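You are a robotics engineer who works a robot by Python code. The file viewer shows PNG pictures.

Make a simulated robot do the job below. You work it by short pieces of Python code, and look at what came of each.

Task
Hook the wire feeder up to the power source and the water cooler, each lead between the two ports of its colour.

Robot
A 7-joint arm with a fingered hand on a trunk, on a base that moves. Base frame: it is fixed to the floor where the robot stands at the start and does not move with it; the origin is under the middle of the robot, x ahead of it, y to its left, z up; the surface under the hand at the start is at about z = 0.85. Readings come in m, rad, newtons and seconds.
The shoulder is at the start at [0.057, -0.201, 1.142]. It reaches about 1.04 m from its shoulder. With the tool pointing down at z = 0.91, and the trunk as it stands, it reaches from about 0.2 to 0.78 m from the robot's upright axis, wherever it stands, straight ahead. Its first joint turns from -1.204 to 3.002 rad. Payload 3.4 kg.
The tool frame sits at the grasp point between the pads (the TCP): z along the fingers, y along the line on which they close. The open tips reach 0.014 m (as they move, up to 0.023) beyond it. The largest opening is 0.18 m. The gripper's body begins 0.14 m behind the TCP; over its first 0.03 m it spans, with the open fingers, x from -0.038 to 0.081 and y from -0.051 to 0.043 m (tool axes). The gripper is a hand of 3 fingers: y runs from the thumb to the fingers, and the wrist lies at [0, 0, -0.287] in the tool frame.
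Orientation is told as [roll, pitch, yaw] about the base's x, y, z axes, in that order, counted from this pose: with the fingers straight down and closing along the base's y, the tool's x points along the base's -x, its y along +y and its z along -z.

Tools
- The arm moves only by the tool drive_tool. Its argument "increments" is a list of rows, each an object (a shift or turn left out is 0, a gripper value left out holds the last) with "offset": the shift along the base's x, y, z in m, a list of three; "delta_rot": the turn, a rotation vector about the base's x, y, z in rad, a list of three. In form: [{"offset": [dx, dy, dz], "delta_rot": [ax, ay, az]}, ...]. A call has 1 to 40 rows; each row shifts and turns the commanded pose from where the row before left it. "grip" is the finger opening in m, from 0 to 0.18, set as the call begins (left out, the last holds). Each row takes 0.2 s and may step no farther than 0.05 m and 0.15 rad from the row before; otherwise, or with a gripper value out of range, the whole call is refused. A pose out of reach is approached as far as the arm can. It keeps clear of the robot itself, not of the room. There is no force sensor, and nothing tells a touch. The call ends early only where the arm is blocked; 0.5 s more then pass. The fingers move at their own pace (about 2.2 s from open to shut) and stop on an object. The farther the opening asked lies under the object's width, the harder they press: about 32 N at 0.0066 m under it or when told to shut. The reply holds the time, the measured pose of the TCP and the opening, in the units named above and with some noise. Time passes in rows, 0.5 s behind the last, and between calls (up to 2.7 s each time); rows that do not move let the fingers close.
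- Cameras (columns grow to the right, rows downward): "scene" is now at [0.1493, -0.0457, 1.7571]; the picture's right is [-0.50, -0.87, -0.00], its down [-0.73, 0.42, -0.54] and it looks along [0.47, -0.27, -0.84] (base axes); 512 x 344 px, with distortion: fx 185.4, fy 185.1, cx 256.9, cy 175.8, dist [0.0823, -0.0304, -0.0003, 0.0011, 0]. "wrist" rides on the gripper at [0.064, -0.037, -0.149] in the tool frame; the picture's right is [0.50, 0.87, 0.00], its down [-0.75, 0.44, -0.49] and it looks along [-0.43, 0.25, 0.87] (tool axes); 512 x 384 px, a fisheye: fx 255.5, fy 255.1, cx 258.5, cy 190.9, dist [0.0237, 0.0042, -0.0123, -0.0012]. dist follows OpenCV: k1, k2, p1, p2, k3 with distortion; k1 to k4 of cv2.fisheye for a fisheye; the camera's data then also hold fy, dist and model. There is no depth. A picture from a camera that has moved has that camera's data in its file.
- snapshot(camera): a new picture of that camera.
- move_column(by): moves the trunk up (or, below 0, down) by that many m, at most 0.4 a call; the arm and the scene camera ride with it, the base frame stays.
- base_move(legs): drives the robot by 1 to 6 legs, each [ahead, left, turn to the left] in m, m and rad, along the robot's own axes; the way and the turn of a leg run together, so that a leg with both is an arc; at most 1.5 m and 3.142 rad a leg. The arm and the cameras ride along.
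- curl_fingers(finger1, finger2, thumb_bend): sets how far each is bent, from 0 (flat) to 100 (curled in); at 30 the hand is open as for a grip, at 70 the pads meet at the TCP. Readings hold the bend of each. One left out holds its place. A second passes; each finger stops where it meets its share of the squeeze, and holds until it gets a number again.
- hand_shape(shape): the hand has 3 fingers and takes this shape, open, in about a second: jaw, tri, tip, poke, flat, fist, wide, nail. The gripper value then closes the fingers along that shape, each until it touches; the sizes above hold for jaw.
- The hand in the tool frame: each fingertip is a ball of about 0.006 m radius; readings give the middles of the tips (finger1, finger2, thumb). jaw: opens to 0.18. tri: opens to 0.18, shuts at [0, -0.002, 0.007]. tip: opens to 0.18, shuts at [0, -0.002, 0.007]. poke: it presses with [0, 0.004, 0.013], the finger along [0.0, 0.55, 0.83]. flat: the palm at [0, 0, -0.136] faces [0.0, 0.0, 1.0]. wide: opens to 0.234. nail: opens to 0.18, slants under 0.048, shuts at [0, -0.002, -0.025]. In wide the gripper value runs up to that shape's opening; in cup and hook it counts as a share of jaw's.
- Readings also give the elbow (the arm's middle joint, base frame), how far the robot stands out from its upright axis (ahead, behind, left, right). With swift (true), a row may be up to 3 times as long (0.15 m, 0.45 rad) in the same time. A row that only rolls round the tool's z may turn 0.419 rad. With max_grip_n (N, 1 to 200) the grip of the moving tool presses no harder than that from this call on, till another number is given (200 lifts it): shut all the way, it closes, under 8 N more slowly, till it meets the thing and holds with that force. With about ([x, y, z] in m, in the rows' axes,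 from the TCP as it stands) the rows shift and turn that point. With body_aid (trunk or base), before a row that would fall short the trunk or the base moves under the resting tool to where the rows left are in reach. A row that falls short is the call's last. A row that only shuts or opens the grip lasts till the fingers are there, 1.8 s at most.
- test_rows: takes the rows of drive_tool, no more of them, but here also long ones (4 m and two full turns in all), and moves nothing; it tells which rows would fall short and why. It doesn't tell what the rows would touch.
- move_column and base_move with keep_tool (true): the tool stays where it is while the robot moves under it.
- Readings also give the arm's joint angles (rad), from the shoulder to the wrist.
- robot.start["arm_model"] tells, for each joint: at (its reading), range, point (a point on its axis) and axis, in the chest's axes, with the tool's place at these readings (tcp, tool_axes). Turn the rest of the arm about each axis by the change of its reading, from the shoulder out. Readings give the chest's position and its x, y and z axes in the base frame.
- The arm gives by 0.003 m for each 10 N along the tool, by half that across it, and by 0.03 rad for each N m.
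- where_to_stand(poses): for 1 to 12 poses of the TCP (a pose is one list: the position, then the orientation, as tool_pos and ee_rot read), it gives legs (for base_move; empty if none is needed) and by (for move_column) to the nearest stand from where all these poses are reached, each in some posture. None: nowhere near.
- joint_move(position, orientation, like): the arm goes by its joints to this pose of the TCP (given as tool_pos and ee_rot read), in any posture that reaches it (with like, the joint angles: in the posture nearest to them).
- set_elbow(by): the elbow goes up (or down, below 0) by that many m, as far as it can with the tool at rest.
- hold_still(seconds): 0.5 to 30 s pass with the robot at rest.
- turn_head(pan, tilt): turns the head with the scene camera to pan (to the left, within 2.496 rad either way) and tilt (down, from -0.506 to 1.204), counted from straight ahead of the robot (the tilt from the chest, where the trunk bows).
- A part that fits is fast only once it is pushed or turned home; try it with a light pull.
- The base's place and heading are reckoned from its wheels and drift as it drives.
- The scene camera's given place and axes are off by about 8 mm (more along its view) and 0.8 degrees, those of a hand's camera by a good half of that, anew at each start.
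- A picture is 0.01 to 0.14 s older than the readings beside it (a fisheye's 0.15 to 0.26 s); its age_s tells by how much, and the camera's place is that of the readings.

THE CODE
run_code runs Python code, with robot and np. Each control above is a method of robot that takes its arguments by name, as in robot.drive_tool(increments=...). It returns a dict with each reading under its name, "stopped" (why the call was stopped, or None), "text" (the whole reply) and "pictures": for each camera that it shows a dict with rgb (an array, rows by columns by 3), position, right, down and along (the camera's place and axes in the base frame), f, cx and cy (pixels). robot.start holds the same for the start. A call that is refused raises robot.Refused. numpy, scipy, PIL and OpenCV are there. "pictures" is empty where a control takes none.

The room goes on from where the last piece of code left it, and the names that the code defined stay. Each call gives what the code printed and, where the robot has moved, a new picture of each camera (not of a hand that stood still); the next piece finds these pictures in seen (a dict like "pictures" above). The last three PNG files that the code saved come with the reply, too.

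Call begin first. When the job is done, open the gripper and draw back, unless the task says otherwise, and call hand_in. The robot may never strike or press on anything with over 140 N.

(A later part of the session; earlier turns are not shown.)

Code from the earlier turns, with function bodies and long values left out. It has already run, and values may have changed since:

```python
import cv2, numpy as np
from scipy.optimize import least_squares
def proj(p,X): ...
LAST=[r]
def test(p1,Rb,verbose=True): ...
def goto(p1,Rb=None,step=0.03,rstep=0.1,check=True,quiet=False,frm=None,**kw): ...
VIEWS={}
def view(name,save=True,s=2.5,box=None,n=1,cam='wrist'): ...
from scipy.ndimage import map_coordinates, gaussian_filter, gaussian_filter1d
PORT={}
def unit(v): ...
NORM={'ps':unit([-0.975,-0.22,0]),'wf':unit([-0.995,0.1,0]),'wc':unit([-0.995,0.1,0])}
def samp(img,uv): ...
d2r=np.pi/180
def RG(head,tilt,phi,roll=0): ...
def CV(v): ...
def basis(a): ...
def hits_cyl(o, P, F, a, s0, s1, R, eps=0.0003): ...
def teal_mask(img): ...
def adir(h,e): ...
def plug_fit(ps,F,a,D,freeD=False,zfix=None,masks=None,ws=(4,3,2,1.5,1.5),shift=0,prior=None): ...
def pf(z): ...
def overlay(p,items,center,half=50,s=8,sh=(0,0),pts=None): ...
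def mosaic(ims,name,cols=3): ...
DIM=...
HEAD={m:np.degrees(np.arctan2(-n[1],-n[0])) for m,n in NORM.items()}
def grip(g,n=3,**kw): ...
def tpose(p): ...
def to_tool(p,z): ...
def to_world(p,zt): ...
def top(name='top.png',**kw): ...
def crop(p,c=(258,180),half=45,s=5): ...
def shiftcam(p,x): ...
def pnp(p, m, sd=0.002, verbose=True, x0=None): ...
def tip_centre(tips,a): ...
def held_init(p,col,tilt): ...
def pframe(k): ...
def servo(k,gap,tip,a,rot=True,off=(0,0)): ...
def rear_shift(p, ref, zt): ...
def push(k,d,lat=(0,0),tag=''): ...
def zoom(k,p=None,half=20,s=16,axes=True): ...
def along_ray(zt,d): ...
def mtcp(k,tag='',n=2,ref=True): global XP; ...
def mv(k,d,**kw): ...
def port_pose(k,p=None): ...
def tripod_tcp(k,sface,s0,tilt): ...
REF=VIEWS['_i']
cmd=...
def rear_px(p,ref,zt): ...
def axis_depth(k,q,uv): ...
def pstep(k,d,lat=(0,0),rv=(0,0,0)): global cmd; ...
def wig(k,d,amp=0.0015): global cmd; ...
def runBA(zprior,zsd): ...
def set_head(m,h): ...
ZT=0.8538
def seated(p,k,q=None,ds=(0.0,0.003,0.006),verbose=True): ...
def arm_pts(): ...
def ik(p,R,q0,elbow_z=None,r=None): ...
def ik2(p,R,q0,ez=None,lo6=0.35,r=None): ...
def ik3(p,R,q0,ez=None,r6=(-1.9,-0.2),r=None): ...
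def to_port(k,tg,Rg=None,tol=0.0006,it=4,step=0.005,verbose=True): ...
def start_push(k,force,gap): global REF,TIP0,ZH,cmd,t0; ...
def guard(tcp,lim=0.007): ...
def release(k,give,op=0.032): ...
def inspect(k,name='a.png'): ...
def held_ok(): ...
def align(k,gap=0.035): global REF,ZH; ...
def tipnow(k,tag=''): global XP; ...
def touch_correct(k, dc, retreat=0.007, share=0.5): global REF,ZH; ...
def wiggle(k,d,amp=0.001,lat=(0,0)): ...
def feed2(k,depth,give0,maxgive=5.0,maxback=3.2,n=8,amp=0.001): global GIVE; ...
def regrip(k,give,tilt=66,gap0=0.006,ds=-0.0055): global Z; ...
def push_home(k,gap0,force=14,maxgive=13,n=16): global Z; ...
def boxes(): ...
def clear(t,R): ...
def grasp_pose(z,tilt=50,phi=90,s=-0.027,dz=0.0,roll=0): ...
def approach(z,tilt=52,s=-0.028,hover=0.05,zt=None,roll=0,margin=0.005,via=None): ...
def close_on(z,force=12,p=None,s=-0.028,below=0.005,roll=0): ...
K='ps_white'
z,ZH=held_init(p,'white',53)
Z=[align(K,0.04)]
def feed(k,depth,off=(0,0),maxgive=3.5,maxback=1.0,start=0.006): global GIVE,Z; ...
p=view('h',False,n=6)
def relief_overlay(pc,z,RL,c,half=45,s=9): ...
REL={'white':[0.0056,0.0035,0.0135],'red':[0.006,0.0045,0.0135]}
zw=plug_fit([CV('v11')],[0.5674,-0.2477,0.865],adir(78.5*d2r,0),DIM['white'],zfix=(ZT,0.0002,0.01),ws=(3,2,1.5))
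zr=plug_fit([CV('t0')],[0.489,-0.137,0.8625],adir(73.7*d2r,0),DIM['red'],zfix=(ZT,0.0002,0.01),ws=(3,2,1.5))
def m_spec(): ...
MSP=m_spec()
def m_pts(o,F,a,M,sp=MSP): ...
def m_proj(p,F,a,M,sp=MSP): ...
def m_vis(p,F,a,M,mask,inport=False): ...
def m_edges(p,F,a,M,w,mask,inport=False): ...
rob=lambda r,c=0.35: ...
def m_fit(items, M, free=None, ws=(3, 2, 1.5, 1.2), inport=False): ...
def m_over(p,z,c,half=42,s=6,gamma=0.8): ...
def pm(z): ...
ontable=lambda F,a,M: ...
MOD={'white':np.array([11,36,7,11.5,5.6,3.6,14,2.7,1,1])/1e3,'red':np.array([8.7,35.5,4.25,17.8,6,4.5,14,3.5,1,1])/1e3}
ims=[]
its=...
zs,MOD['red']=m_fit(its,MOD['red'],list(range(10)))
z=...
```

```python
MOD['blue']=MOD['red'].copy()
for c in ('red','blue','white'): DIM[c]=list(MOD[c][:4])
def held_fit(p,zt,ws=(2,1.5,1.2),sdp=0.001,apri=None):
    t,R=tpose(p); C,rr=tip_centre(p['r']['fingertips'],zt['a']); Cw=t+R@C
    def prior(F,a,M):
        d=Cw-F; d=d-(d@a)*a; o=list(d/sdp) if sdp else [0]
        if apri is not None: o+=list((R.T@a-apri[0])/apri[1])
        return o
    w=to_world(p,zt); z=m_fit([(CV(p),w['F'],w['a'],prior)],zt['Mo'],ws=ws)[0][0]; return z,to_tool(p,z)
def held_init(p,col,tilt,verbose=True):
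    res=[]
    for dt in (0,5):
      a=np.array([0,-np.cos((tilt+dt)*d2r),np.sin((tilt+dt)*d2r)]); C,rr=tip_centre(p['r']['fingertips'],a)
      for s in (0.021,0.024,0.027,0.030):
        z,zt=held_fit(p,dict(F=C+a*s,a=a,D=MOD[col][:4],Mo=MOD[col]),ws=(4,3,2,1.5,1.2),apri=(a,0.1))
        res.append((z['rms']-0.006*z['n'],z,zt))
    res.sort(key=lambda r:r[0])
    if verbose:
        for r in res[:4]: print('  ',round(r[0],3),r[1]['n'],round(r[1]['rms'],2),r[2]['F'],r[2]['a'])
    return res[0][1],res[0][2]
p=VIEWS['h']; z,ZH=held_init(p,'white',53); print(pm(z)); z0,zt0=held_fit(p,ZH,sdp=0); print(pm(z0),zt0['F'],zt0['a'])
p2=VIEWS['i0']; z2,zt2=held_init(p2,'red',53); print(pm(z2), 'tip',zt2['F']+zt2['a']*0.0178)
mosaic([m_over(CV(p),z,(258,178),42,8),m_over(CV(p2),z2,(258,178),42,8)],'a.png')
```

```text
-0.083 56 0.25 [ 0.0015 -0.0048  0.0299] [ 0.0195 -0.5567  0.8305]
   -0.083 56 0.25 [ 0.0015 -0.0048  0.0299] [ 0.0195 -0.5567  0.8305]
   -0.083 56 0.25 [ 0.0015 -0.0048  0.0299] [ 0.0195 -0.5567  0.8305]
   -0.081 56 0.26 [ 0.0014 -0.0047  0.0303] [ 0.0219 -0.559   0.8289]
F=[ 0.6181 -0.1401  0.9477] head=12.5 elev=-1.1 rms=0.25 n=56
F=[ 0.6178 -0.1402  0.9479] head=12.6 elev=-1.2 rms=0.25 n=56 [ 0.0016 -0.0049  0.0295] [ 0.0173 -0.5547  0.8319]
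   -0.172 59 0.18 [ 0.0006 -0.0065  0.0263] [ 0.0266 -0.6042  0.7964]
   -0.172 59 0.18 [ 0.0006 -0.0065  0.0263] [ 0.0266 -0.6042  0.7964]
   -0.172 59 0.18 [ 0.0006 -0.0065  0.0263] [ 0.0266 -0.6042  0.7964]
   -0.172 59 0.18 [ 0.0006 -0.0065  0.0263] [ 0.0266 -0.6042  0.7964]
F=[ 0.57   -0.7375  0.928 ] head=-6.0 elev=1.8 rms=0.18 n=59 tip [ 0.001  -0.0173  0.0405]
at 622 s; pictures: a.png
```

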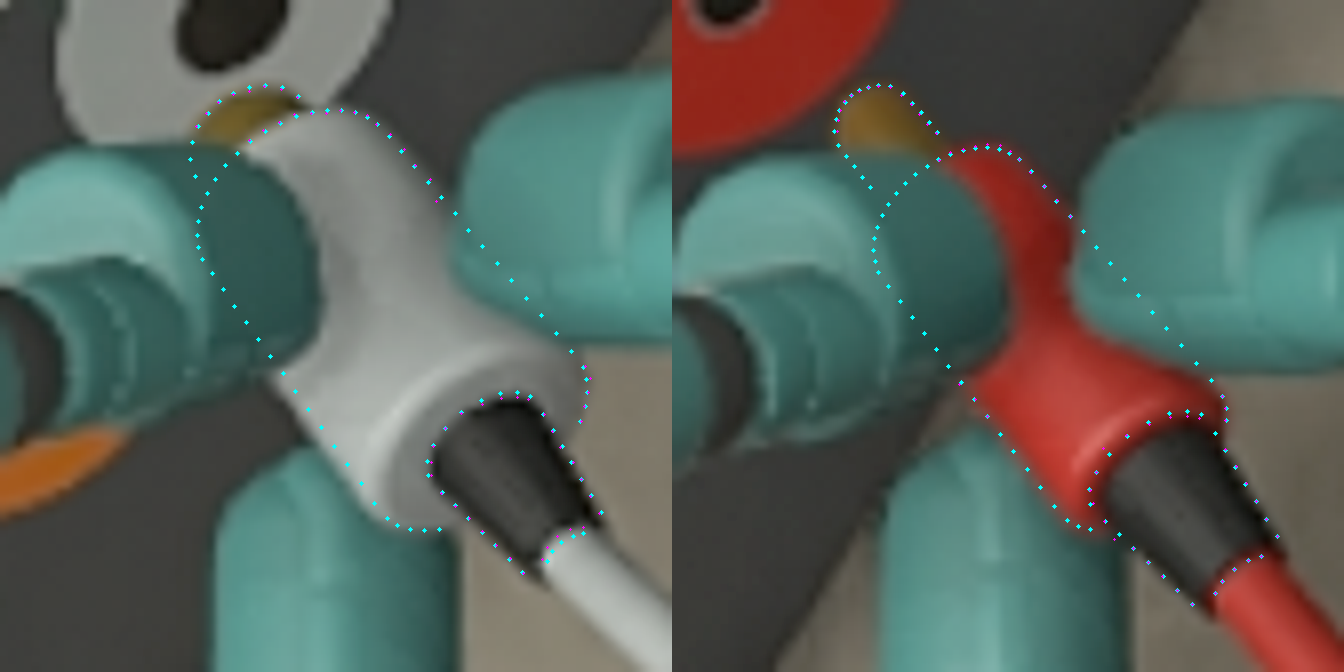

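```python
def align(k,gap=0.04,up=0.0):
    global ZH,REF
    tipf=lambda z:z['F']+z['a']*z['D'][3]
    p=view('_i',False,n=4); z,ZH=held_fit(p,ZH); tcp,R,q,_=port_pose(k,p); B=pframe(k)
    a=B@R@ZH['a']; tip=tcp+B@R@tipf(ZH)
    print('align tip',np.round(tip*1000,1),'yaw %.1f el %.1f'%(np.degrees(a[1]),np.degrees(a[2])),ZH['F'],ZH['a'],'rms %.2f n %d'%(z['rms'],z['n']))
    assert abs(a[1])<0.2 and abs(a[2])<0.2
    servo(k,gap,tip,a)
    p=view('_i',False,n=5); z,zt=held_fit(p,ZH); print('again',zt['F'],zt['a'],'tip',tipf(zt),'was',tipf(ZH),'rms %.2f n %d'%(z['rms'],z['n']),LAST[0]['joint angles'])
    ZH=dict(zt,F=(zt['F']+ZH['F'])/2,a=unit(zt['a']+ZH['a'])); REF=p
    return m_over(CV(p),z,(255,178),40,5)
Z=[align(K,0.045)]
dep=feed(K,0.005)
mosaic(Z,'a.png',4)
```

```text
align tip [-35.   -2.8  22.2] yaw -0.8 el -1.1 [ 0.0015 -0.0048  0.03  ] [ 0.0203 -0.5567  0.8305] rms 0.26 n 56
again [ 0.0016 -0.0048  0.0303] [ 0.0284 -0.56    0.828 ] tip [ 0.0019 -0.0117  0.0406] was [ 0.0017 -0.0117  0.0402] rms 0.24 n 53 [1.583, 1.0, -1.424, 2.011, -2.361, 0.981, 0.969]
a tip [-45.7  -0.9  -0.1] yaw -0.5 el -0.2 back 0.0 across 0.0 m1.00 | tips [ 17  10   7 -16   9   7   0  -8   6]
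g tip [-11.3   1.1  -0.6] yaw -0.4 el -0.2 back 0.0 across 0.0 m0.99 | tips [ 17  10   7 -16   9   7   0  -8   6]
g tip [-7.9  0.5  1. ] yaw -0.5 el -0.2 back 0.0 across 0.0 m0.99 | tips [ 17  10   7 -16   9   7   0  -8   6]
g tip [-6.2  0.   0.4] yaw -0.5 el -0.2 back 0.0 across 0.0 m0.99 | tips [ 17  10   7 -16   9   7   0  -8   6]
0 tip [-4.7 -0.6 -0. ] yaw -0.5 el -0.3 back 0.0 across 0.0 m0.99 | tips [ 17  10   7 -16   9   7   0  -8   6]
        depth -4.7 give -0.0
1 tip [-3.2 -0.4 -0.5] yaw -0.5 el -0.2 back 0.0 across 0.0 m0.99 | tips [ 17  10   7 -16   9   7   0  -8   6]
        depth -3.2 give -0.0
2 tip [-1.7  0.2  0.1] yaw -0.5 el -0.2 back 0.0 across 0.0 m0.99 | tips [ 17  10   7 -16   9   7   0  -8   6]
        depth -1.7 give -0.0
3 tip [-0.3  0.8  0. ] yaw -0.5 el -0.3 back 0.3 across 0.0 m0.98 | tips [ 17  10   7 -16   9   7   0  -8   6]
        depth -0.6 give 0.1
4 tip [-0.2  0.4 -0.1] yaw -0.4 el -0.3 back 0.4 across 0.2 m0.97 | tips [ 17  10   7 -16   9   7   0  -8   6]
        depth -0.6 give 1.5
5 tip [0.3 0.2 0. ] yaw -0.4 el -0.3 back 0.8 across 0.5 m0.97 | tips [ 17  10   7 -16   9   7   0  -8   6]
        depth -0.5 give 2.5
6 tip [0.8 0.2 0.4] yaw -0.4 el -0.4 back 1.4 across 0.9 m0.97 | tips [ 17  10   7 -15  10   7   0  -7   4]
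        depth -0.6 give 3.5
at 638 s; pictures: scene, wrist, a.png
```

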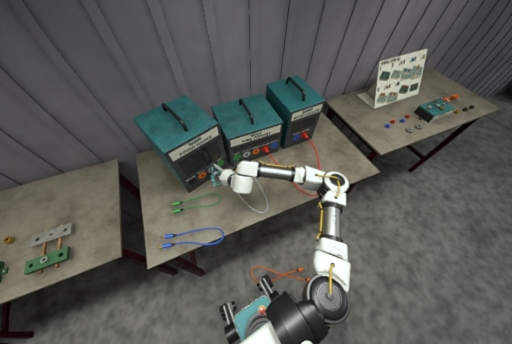

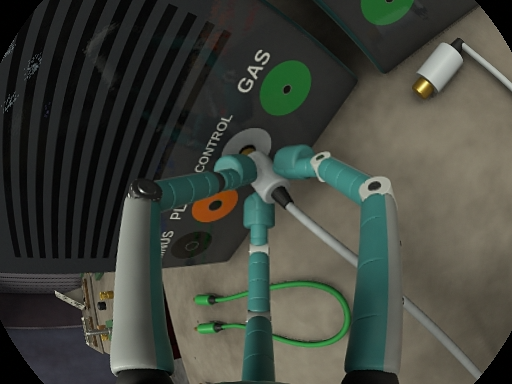

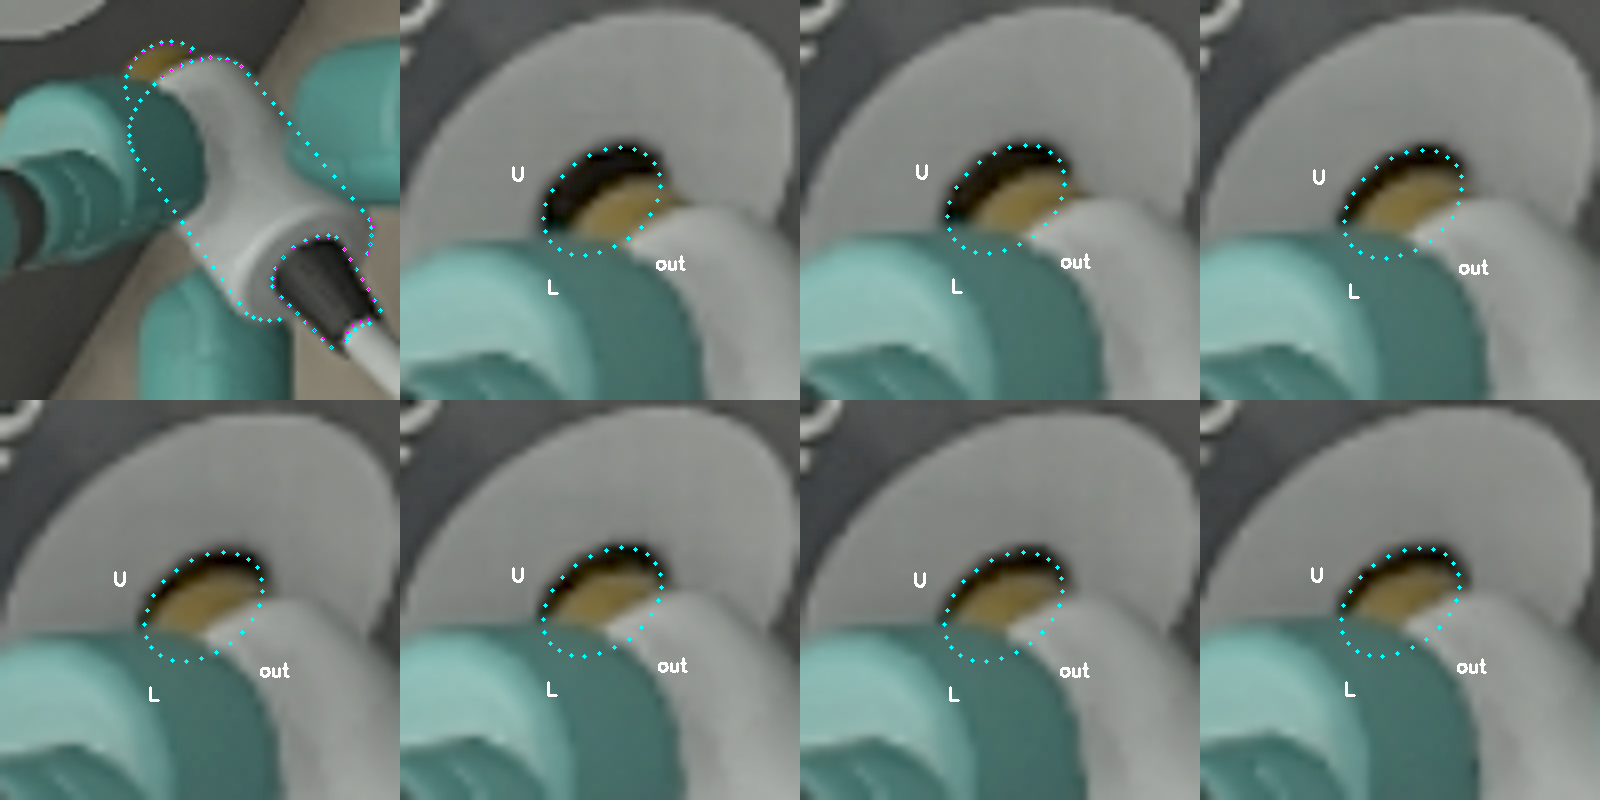

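```python
touch_correct(K,-0.0016,0.007,share=0.3)
Z=[]; dep=feed(K,0.005,start=0.003)
mosaic(Z,'a.png',4)
```

```text
ret tip [-2.6 -0.5 -0.4] yaw -0.4 el -0.2 back 0.1 across 0.2 m0.98 | tips [ 17  10   7 -14  10   7   1  -8   6]
cor tip [-1.1  0.1 -1.9] yaw 0.4 el -1.8 back 0.0 across 0.0 m1.00 | tips [ 17  10   7 -14  10   7   1  -8   6]
a tip [-5.9  0.9  0.3] yaw 0.4 el 0.2 back 0.0 across 0.0 m1.00 | tips [ 17  10   7 -14  10   7   1  -8   6]
g tip [-5.8  0.3 -0.4] yaw 0.4 el 0.2 back 0.0 across 0.0 m1.00 | tips [ 17  10   7 -14  10   7   1  -8   6]
g tip [-3.3 -0.3  0.8] yaw 0.5 el 0.2 back 0.0 across 0.0 m1.00 | tips [ 17  10   7 -14  10   7   1  -8   6]
0 tip [-1.6  0.5  0. ] yaw 0.4 el 0.2 back 0.0 across 0.0 m1.00 | tips [ 17  10   7 -14  10   7   1  -8   6]
        depth -1.6 give -0.2
1 tip [-0.7 -0.1  0.2] yaw 0.4 el 0.2 back 0.0 across 0.0 m1.00 | tips [ 17  10   7 -14  10   7   1  -8   6]
        depth -0.7 give 0.4
2 tip [1.3 0.2 0.3] yaw 0.4 el 0.2 back 0.2 across -0.2 m1.00 | tips [ 17  10   7 -14  10   7   1  -8   6]
        depth 1.1 give -0.1
3 tip [ 2.5 -0.5  0.1] yaw 0.4 el 0.2 back 0.3 across 0.0 m0.99 | tips [ 17  10   7 -14  10   7   1  -8   6]
        depth 2.2 give 0.2
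4 tip [ 3.2 -0.1  0.7] yaw 0.4 el 0.1 back 0.5 across -0.5 m0.99 | tips [ 17  10   7 -14  10   7   1  -8   6]
        depth 2.7 give 1.0
5 tip [ 4.2  0.  -0.2] yaw 0.4 el 0.1 back 1.2 across -0.2 m0.99 | tips [ 15  10   7 -14  10   7   1  -8   6]
        depth 3.0 give 1.5
at 650 s; pictures: scene, wrist, a.png
```

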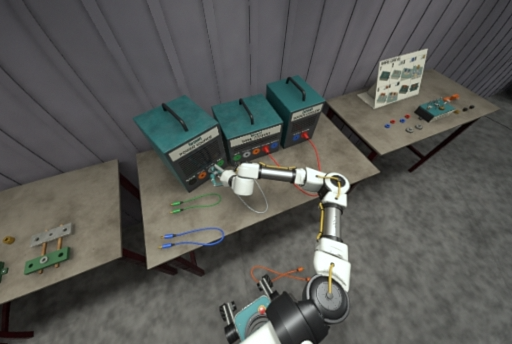

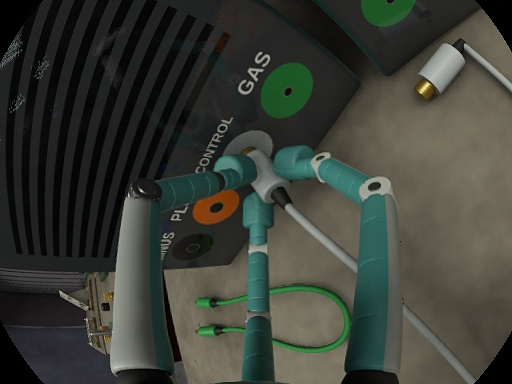

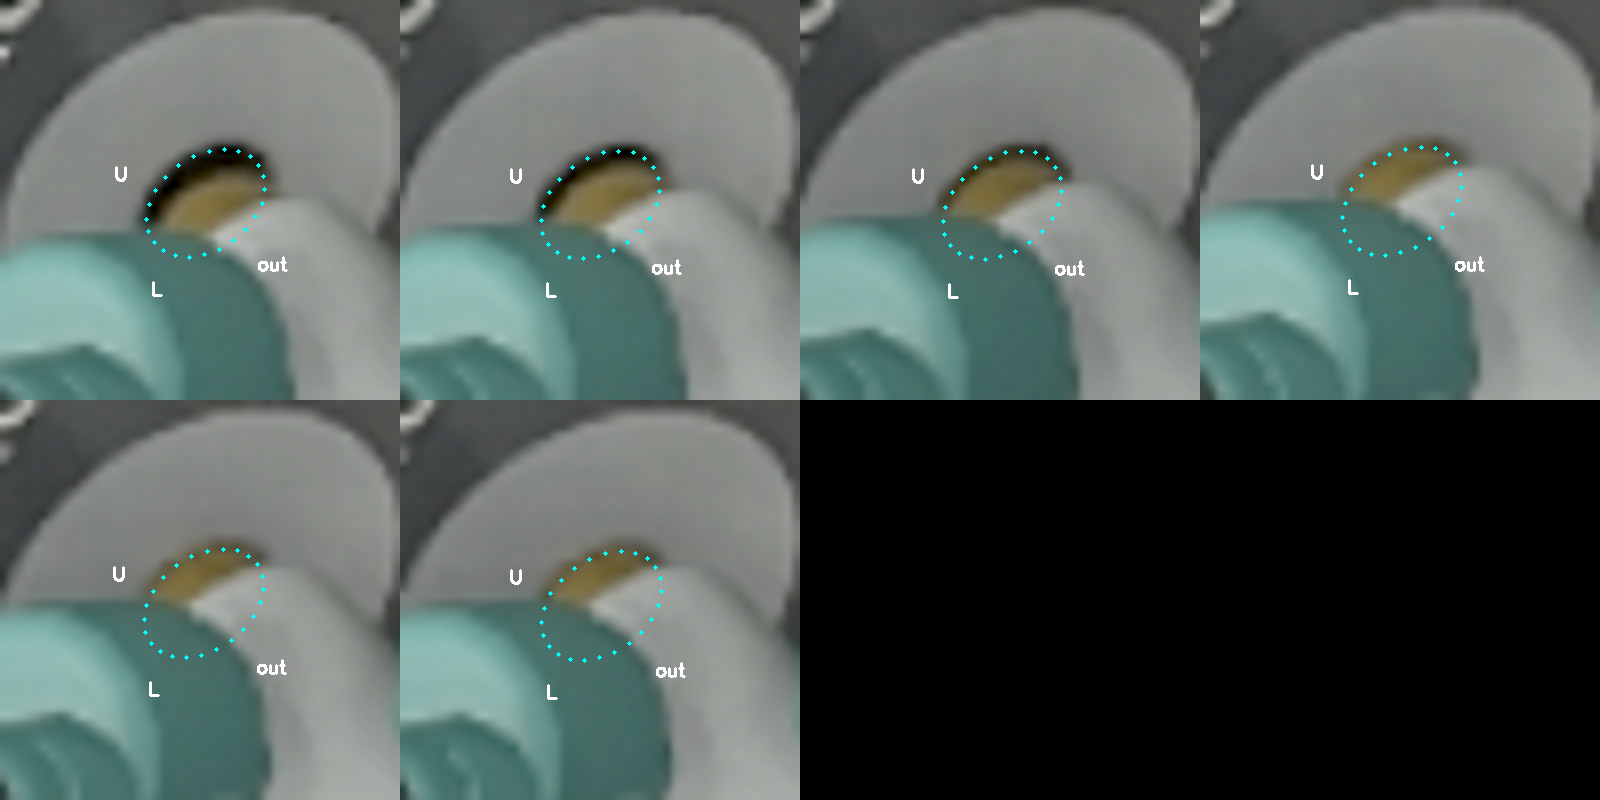

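```python
dep=feed2(K,0.013,GIVE,maxgive=5.5,maxback=3.0,n=10)
mosaic([zoom(K,s=10,half=30)],'a.png')
```

```text
s tip [ 4.2  0.  -0.3] yaw 0.4 el 0.1 back 1.2 across -0.2 m0.99 | tips [ 15  10   7 -14  10   7   1  -8   6]
0 tip [ 5.3 -0.2 -0.3] yaw 0.4 el 0.1 back 1.2 across 0.2 m0.99 | tips [ 15  10   7 -14  10   7   0  -7   5]
        depth 4.1 give 1.9
1 tip [ 7.3 -0.3 -0.4] yaw 0.4 el 0.1 back 1.2 across 0.2 m0.99 | tips [ 17  10   7 -14  10   7   0  -7   5]
        depth 6.1 give 1.4
2 tip [ 7.9 -0.1 -1.1] yaw 0.4 el 0.1 back 1.5 across 0.2 m0.98 | tips [ 15  11   7 -14  10   7   0  -7   5]
        depth 6.4 give 2.3
3 tip [ 8.7 -0.2 -0.8] yaw -0.1 el -0.0 back 2.4 across 0.4 m0.98 | tips [ 15  11   7 -14  10   7   0  -7   5]
        depth 6.3 give 3.0
4 tip [ 9.3 -0.2 -0.6] yaw 0.1 el 0.0 back 3.0 across 0.5 m0.98 | tips [ 15  11   7 -15  10   7   0  -6   6]
        depth 6.4 give 3.9
5 tip [ 9.9 -0.  -0.4] yaw 0.0 el -0.0 back 3.5 across 0.6 m0.98 | tips [ 15  12   7 -15  10   7   0  -5   5]
        depth 6.4 give 4.8
at 667 s; pictures: scene, wrist, a.png
```

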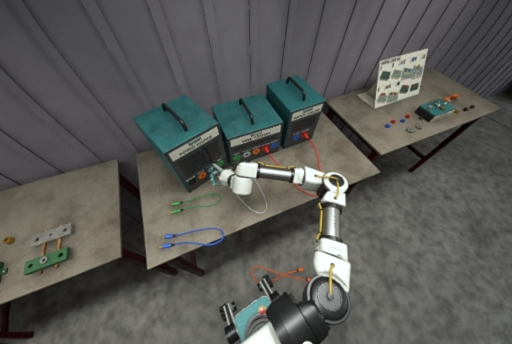

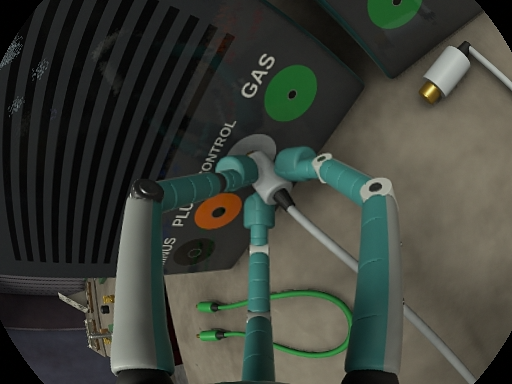

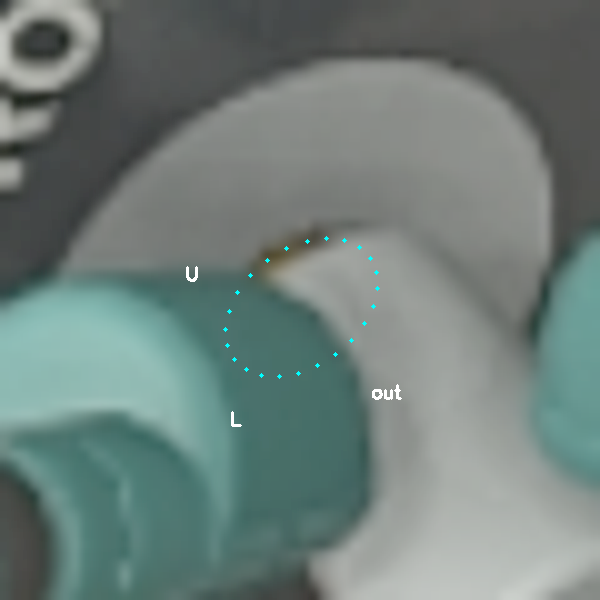

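```python
def seated(p,k,q=None,ds=(0.0,0.003,0.006),verbose=True,tsd=0.02):
    if q is None: q,x=pnp(p,k[:2],verbose=False)
    n=NORM[k[:2]]; M=MOD[k[3:]]; best=None; B=pframe(k)
    prior=lambda F,a,M:np.r_[(B@(F+a*0.005-PORT[k]))[1:]/0.0003,(B@a)[1:]/tsd]
    for d in ds:
        z=m_fit([(q,PORT[k]+n*d,-n,prior)],M,ws=(3,2,1.5,1.2),inport=True)[0][0]; sc=z['rms']-0.005*z['n']
        if best is None or sc<best[0]: best=(sc,z)
    z=best[1]
    if verbose: print(k,'front face',np.round(B@(z['F']-PORT[k])*1000,2),'rear',np.round(B@(z['F']-z['a']*M[1]-PORT[k])*1000,2),'rms',round(z['rms'],2),z['n'])
    return z,q
for k in ('wc_red','wf_red'): seated(VIEWS['j_'+k],k)
seated(VIEWS['j1'],'wc_red')
def regrip(k,give,tilt=66,gap0=0.006,ds=-0.0055,dzz=-0.0005):
    global Z
    D=DIM[k[3:]]
    mv(k,[-max(give-1.5,0)/1000,0,0],step=0.003)
    grip(2*D[0]+0.016,max_grip_n=8)
    mv(k,[-0.004,0,0.0],step=0.003)
    tcp,R,q,p=port_pose(k); z,q=seated(p,k,q=q,ds=(gap0-0.003,gap0,gap0+0.003),tsd=0.05); gap=-(pframe(k)@(z['F']-PORT[k]))[0]
    Z=[m_over(q,z,(255,170),40,5)]
    if z['n']<45 or z['rms']>0.33: print('plug not seen as expected'); return None
    tg,Rg=tripod_tcp(k,-gap,-D[1]+ds,tilt); tg[2]+=dzz
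    if not test(tpose(p)[0]+pframe(k).T@(tg-tcp),Rg): raise RuntimeError('reach')
    tcp,R,q,p=to_port(k,tg,Rg,step=0.004)
    z,q=seated(p,k,q=q,ds=(gap,),tsd=0.05); Z.append(m_over(q,z,(255,170),40,5))
    grip(0.0,n=1,max_grip_n=7); p=view('_i',False); Z.append(crop(p,(255,170),40,5)); print('tips',np.round(np.array(p['r']['fingertips'])*1000,1).ravel(),LAST[0]['joint angles'])
    return gap
gap=regrip(K,GIVE,tilt=64,ds=-0.005); mosaic(Z,'a.png')
```

```text
wc_red front face [0.34 0.18 0.17] rear [-35.19  -0.19  -0.4 ] rms 0.21 74
wf_red front face [ 0.23 -0.17  0.11] rear [-35.29  -0.4   -0.97] rms 0.23 68
wc_red front face [-4.06 -0.11  0.02] rear [-39.59  -0.65  -0.47] rms 0.17 81
ps_white front face [-5.01  0.66  0.49] rear [-40.31   1.37  -3.3 ] rms 0.3 71
to_port [-51.8   0.    2.6] -> [-52.2  -0.1   2.7]
ps_white front face [-6.34  0.55  0.62] rear [-41.81  -1.1    0.87] rms 0.28 47
tips [  8.1   5.2   7.8 -10.1   5.6   6.6  -0.8 -16.3   6.2] [1.489, 0.969, -1.398, 1.991, -2.608, 0.902, 1.1]
at 677 s; pictures: scene, wrist, a.png
```

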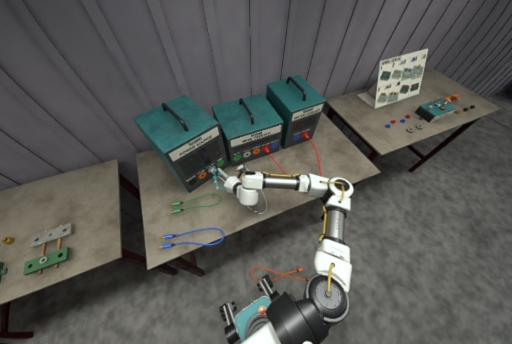

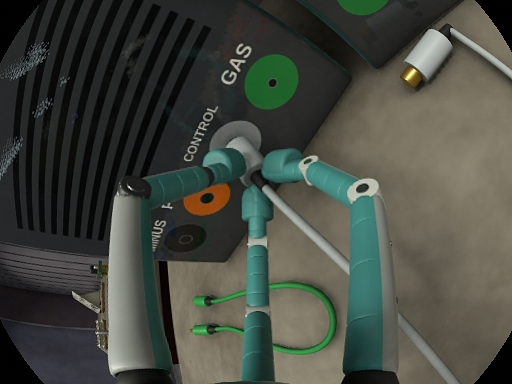

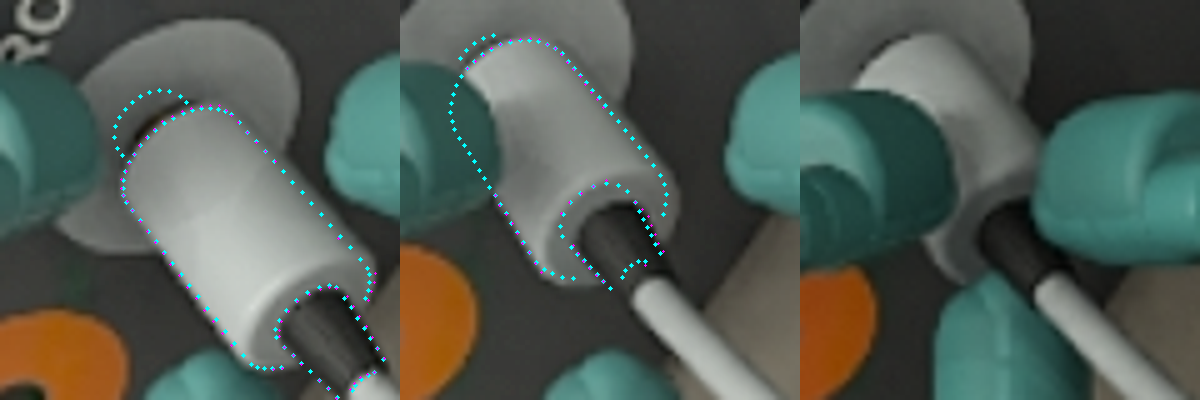

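```python
mv(K,[0,0,0.0015])
give,gap2=push_home(K,0.0055,force=12,maxgive=10.5)
mosaic(Z+[crop(VIEWS['_i'],(255,170),40,4)],'a.png',5)
```

```text
cmd   2.0 tcp [-52.6  -0.5   4.2] give   1.6 gap  5.72 side -0.5 | tips [  9   6   6  -8   6   7   0 -13   5]
cmd   4.0 tcp [-52.1  -0.3   4.2] give   3.1 gap  6.05 side -0.9 | tips [  9   6   6  -7   6   7   0 -13   5]
cmd   6.0 tcp [-51.4   0.2   4.2] give   4.4 gap  6.51 side -1.1 | tips [ 10   8   7  -9   9   7   0 -13   5]
cmd   8.0 tcp [-50.9   0.2   4.4] give   5.9 gap  6.57 side -1.2 | tips [ 10   8   7  -9   9   7   0 -13   5]
cmd  10.0 tcp [-50.4   0.3   4.5] give   7.3 gap  6.54 side -1.5 | tips [  9   8   7  -9   9   7   0 -12   5]
cmd  12.0 tcp [-50.1   0.2   4.7] give   9.0 gap  6.80 side -1.6 | tips [  9   8   7  -9   9   8   0 -12   5]
cmd  14.0 tcp [-47.3   0.3   4. ] give   8.3 gap  6.55 side -3.0 | tips [ 12   9   7  -8  10   8   0 -11   4]
cmd  16.0 tcp [-46.9   0.2   3.9] give   9.9 gap  6.71 side -3.2 | tips [ 12   9   7  -8  10   8   0 -11   4]
cmd  18.0 tcp [-46.5   0.3   3.8] give  11.5 gap  6.67 side -3.4 | tips [ 12   9   7  -8  10   8   0 -11   4]
at 689 s; pictures: scene, wrist, a.png
```

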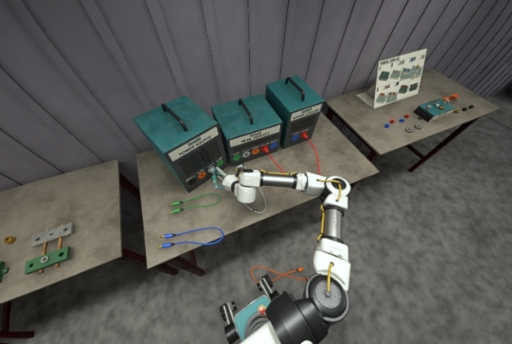

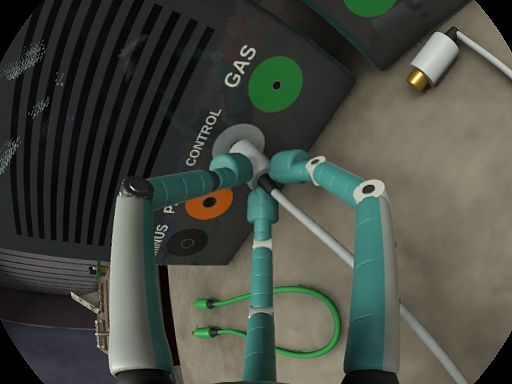

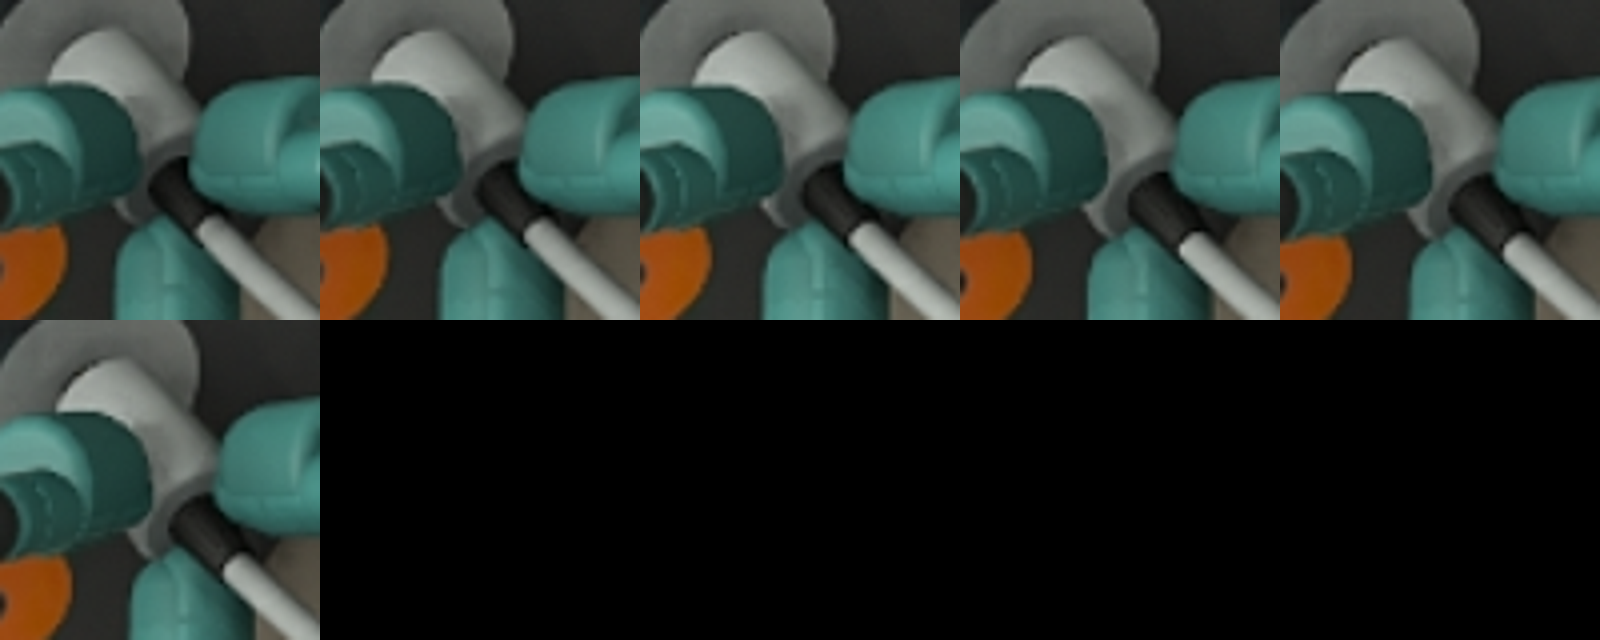

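```python
def seated_free(p,k,q=None,ds=(0.002,0.005),els=(0,0.08,0.16),verbose=True):
    if q is None: q,x=pnp(p,k[:2],verbose=False)
    n=NORM[k[:2]]; M=MOD[k[3:]]; best=None; B=pframe(k)
    prior=lambda F,a,M:np.r_[(B@(F+a*0.005-PORT[k]))[1:]/0.0005,(B@a)[1:]/0.15]
    for d in ds:
      for el in els:
        a=unit(-n+[0,0,el]); z=m_fit([(q,PORT[k]-a*d,a,prior)],M,ws=(3,2,1.5,1.2),inport=True)[0][0]; sc=z['rms']-0.005*z['n']
        if best is None or sc<best[0]: best=(sc,z)
    z=best[1]
    if verbose: print(k,'front face',np.round(B@(z['F']-PORT[k])*1000,2),'rear',np.round(B@(z['F']-z['a']*M[1]-PORT[k])*1000,2),'rms',round(z['rms'],2),z['n'])
    return z,q
z,q=seated_free(VIEWS['_i'],K); Z=[m_over(q,z,(255,170),40,6)]
mv(K,[-0.011,0,0],step=0.003); grip(0.038,max_grip_n=8)
p=view('_i',False,n=4); z,q=seated_free(p,K); Z.append(m_over(q,z,(255,170),40,6)); Z.append(crop(p,(255,170),40,6)); mosaic(Z,'a.png')
```

```text
ps_white front face [-1.72  1.16 -0.9 ] rear [-36.52   1.73  -7.96] rms 0.23 36
ps_white front face [-5.16  0.37  1.01] rear [-40.43   0.01  -3.16] rms 0.28 63
at 692 s; pictures: scene, wrist, a.png
```

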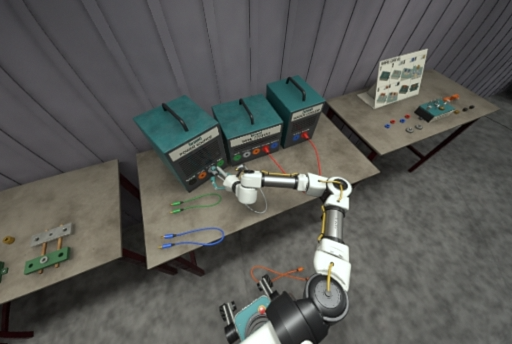

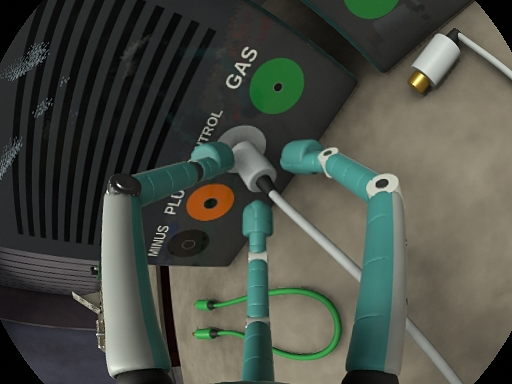

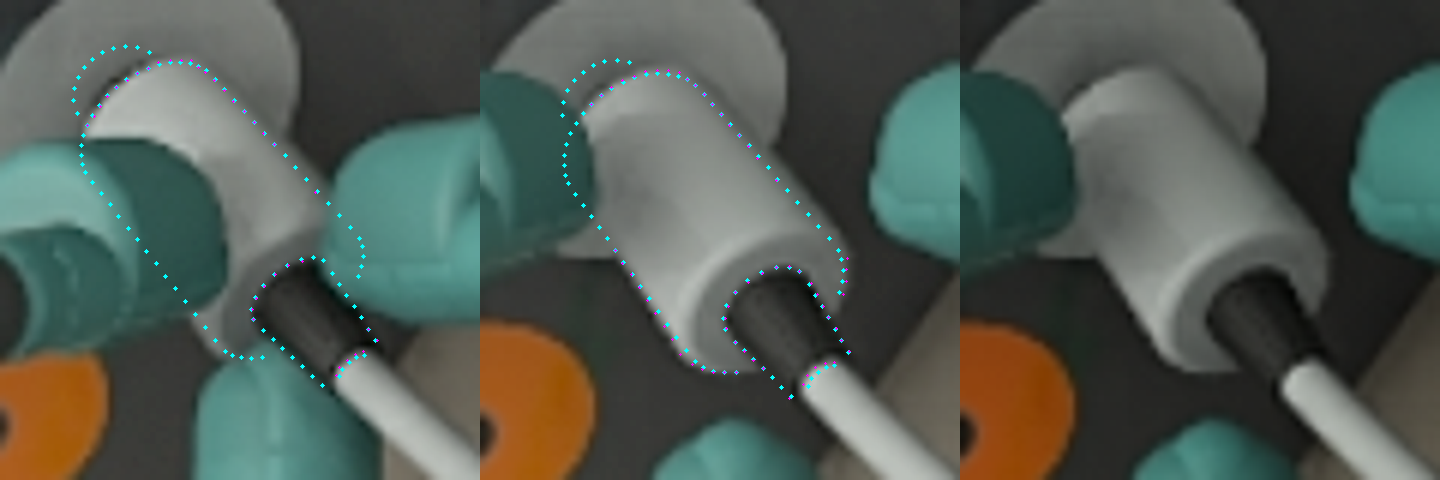

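```python
def tips_port(k,tcp,R,p): return (tcp+np.array(p['r']['fingertips'])@(pframe(k)@R).T)
def seat_tail(k,gap,droop,tilt=64,ds=-0.004):
    global Z
    D=DIM[k[3:]]
    tg,Rg=tripod_tcp(k,-gap,-D[1]+ds,tilt); tg[2]+=-droop-0.0005
    tcp,R,q,p=to_port(k,tg,Rg,step=0.004)
    grip(0.0,n=1,max_grip_n=7); tcp,R,q,p=port_pose(k); print('closed',np.round(tips_port(k,tcp,R,p)*1000,1).ravel()); z,_=seated_free(p,k,q); Z=[m_over(q,z,(255,170),40,5)]
    return z
z=seat_tail(K,0.005,0.004)
for i in range(3):
    mv(K,[0,0,0.002]); tcp,R,q,p=port_pose(K); print(np.round(tcp*1000,1),np.round(tips_port(K,tcp,R,p)*1000,1).ravel()); z,_=seated_free(p,K,q); Z.append(m_over(q,z,(255,170),40,5))
    if z['a'][2]<0.02: break
mosaic(Z,'a.png',4)
```

```text
to_port [-50.8   0.   -1.4] -> [-50.6   0.3  -1.1]
closed [-46.   -9.5  -9.3 -47.1   8.1  -9.2 -36.3   0.4  13.8]
ps_white front face [-5.06  0.71  0.29] rear [-40.5   -1.64   0.47] rms 0.25 38
[-51.1   0.1  -0.4] [-46.2  -8.7  -9.1 -47.1   8.1  -8.1 -37.3   0.2  14.4]
ps_white front face [-3.38  0.72  0.11] rear [-38.68   1.53  -3.74] rms 0.26 40
[-51.4   0.1   1.3] [-47.   -8.2  -7.5 -48.    8.3  -7.  -37.5   0.2  16. ]
ps_white front face [-4.87  0.82  0.55] rear [-40.29  -1.46   1.8 ] rms 0.24 37
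at 698 s; pictures: scene, wrist, a.png
```

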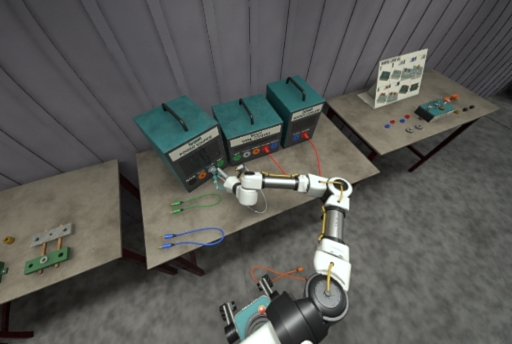

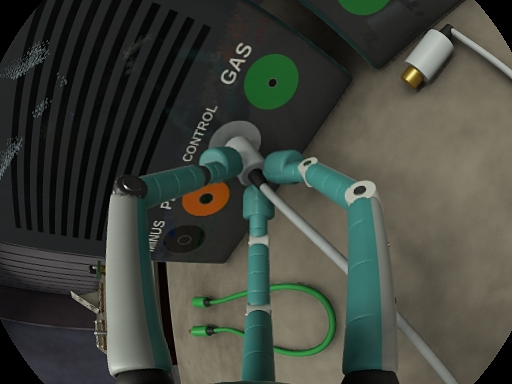

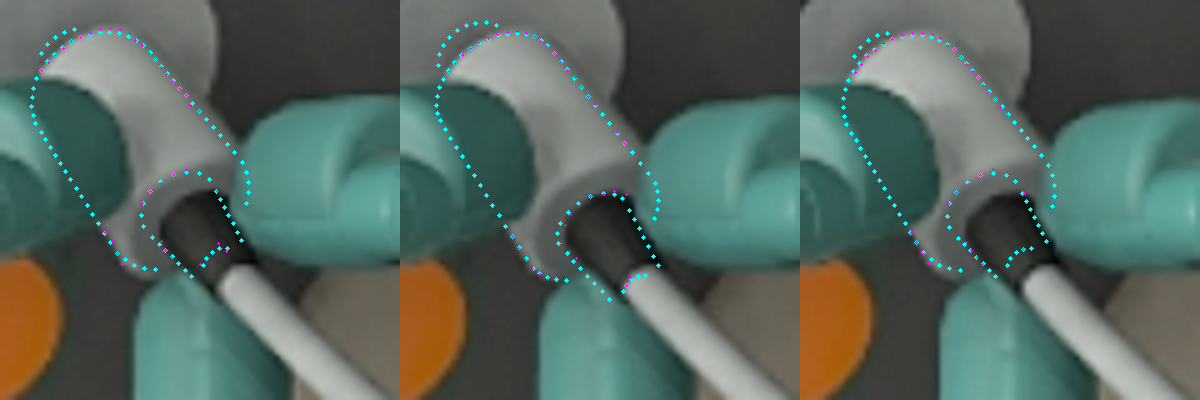

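```python
def push_level(k,gap0,zref,force=10,maxgive=11,n=16,gain=0.8):
    global Z,cmd
    start_push(k,force,gap0); Z=[]; lat=np.zeros(2); hist=[]; give=0; stiff=0
    for i in range(n):
        tcp,give,gap=pstep(k,0.002 if i else 0,lat)
        p=VIEWS['_i']; _,R,q,_=port_pose(k,p); T=tips_port(k,tcp,R,p)
        e=np.array([T[:2,1].mean(),T[:2,2].mean()*0.5+T[2,2]*0.5-zref]); lat=-gain*np.clip(e,-0.0015,0.0015)
        print('        tips in port',np.round(T*1000,1).ravel(),'err',np.round(e*1000,1))
        hist.append((tcp[0],give))
        if i%2==0: Z.append(crop(p,(255,170),40,4))
        if guard(tcp) or give>maxgive or (gap<1.3 and give>8.5): break
    return give,gap
mv(K,[0,0,0.0007])
give,gap2=push_level(K,0.005,(0.0163-0.0068)/2)
mosaic(Z+[crop(VIEWS['_i'],(255,170),40,4)],'a.png',5)
```

```text
cmd   0.0 tcp [-51.4   0.1   2.2] give   0.0 gap  5.01 side  0.0 | tips [  9   6   7  -8   6   7   0 -18   6]
        tips in port [-47.7  -8.5  -6.7 -48.1   8.3  -6.  -37.9   0.6  15.8] err [-0.1 -0. ]
cmd   2.0 tcp [-51.2  -0.1   2.4] give   1.8 gap  5.01 side -0.0 | tips [  9   6   7  -8   6   7   0 -18   6]
        tips in port [-47.5  -8.7  -6.5 -47.9   8.1  -5.8 -37.7   0.4  15.9] err [-0.3  0.1]
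cmd   4.0 tcp [-50.5   0.6   2.2] give   3.2 gap  6.03 side -0.2 | tips [  7   7   8  -8   7   7   0 -17   5]
        tips in port [-46.4  -6.8  -7.3 -47.    8.8  -7.  -38.1   0.2  15.2] err [ 1.  -0.7]
cmd   6.0 tcp [-49.6   0.6   2.4] give   4.3 gap  6.50 side -0.3 | tips [  8   8   8  -8   8   8  -1 -16   6]
        tips in port [-45.9  -7.2  -8.6 -45.7   8.7  -7.9 -37.2   1.3  13.9] err [ 0.8 -1.9]
cmd   8.0 tcp [-49.    0.3   2.7] give   5.7 gap  6.50 side -0.6 | tips [  8   9   8  -8   8   8   0 -15   4]
        tips in port [-45.6  -8.   -8.9 -45.6   8.8  -8.2 -38.4   0.1  14.2] err [ 0.4 -2. ]
cmd  10.0 tcp [-45.2  -0.3   4.3] give   3.9 gap  0.90 side -0.2 | tips [  8   9   8  -8   8   8   0 -15   4]
        tips in port [-41.8  -8.6  -7.3 -41.8   8.2  -6.6 -34.6  -0.5  15.8] err [-0.2 -0.3]
cmd  12.0 tcp [-45.1  -0.4   4.5] give   5.7 gap  0.81 side -0.3 | tips [  8   9   8  -9   8   8   0 -15   4]
        tips in port [-41.7  -8.7  -7.1 -42.    8.3  -6.2 -34.5  -0.6  16. ] err [-0.2 -0.1]
cmd  14.0 tcp [-45.   -0.6   4.9] give   7.6 gap  0.44 side -0.2 | tips [  7  10   8  -9   8   8   0 -15   4]
        tips in port [-42.4  -7.8  -7.5 -41.9   8.2  -5.9 -34.3  -0.8  16.3] err [0.2 0.1]
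cmd  16.0 tcp [-44.6  -0.4   5. ] give   9.2 gap  0.25 side  0.0 | tips [  7  10   8  -9   8   8   0 -15   4]
        tips in port [-42.   -7.7  -7.3 -41.5   8.3  -5.7 -33.9  -0.6  16.5] err [0.3 0.2]
at 710 s; pictures: scene, wrist, a.png
```

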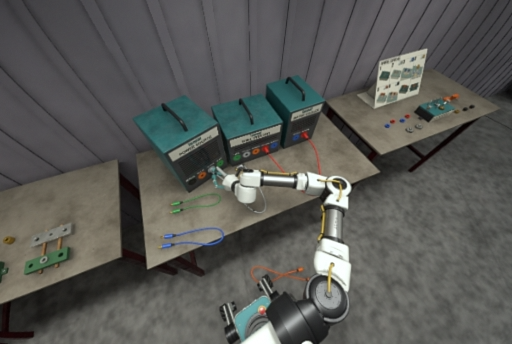

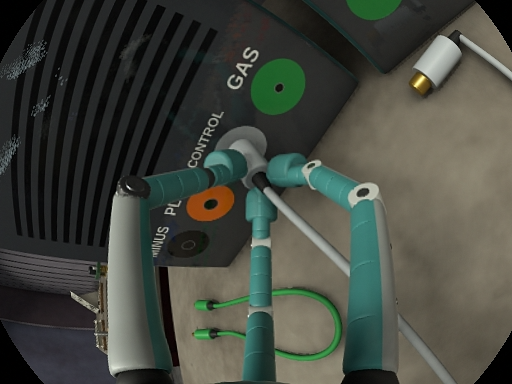

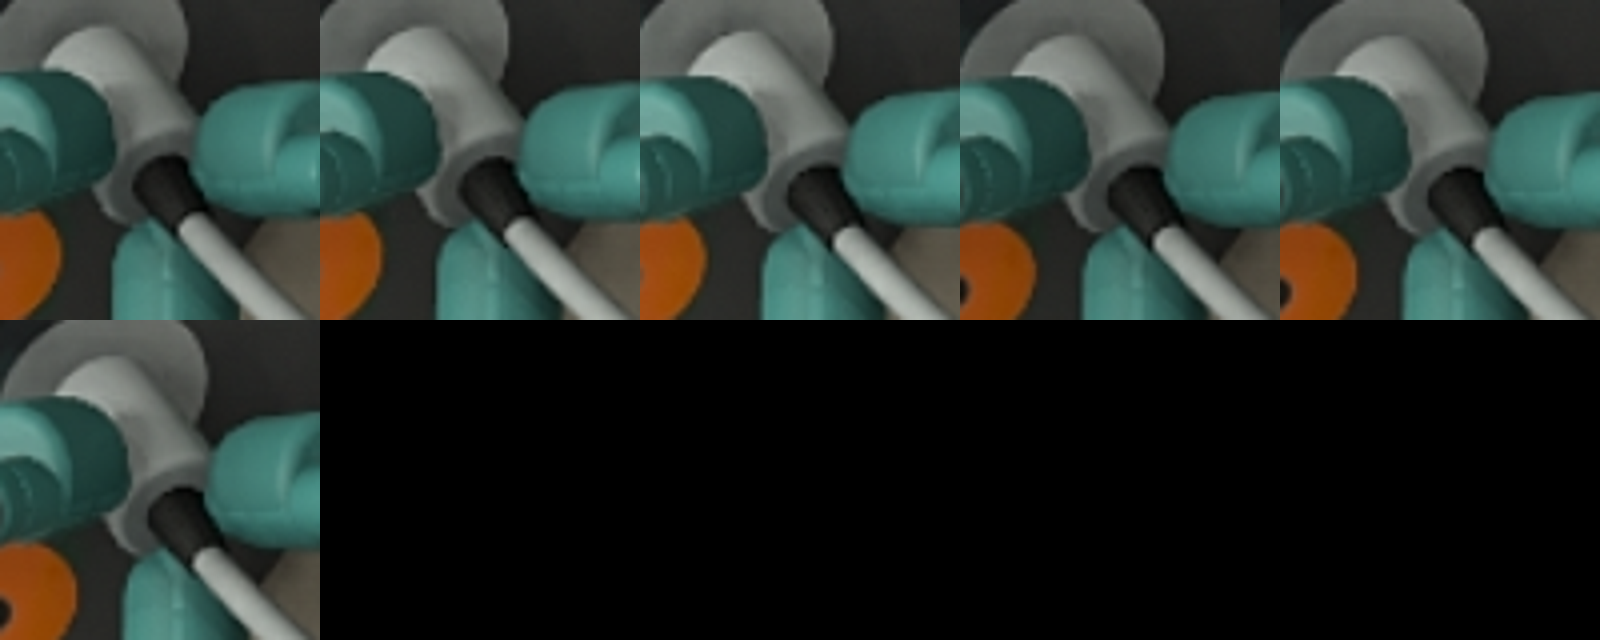

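```python
def inspect(k,name='a.png'):
    grip(0.08)
    p=view('j_'+k,False,n=4); z,q=seated_free(p,k,ds=(0,0.004),els=(0,0.08)); c=proj(q,PORT[k]+NORM[k[:2]]*0.015)
    mosaic([m_over(q,z,c,45,6),np.clip(255*(overlay(q,[],c,45,6)/255.)**0.6,0,255).astype(np.uint8)],name)
release(K,give,0.038); inspect(K)
goto([0.55,-0.29,0.98],RG(-5,40,90),step=0.015,rstep=0.06)
p=view('w2',True,n=3); top()
```

```text
ps_white front face [-0.31  0.64  1.16] rear [-35.81   0.1    0.36] rms 0.31 83
at [ 0.5482 -0.2887  0.977 ] err mm [-1.8  1.3 -3. ] rot err [ 0.     0.002 -0.004] q [1.712, 1.121, -1.353, 1.895, -2.023, 1.335, 0.878]
at 721 s; pictures: scene, wrist, a.png, w2.png, top.png
```

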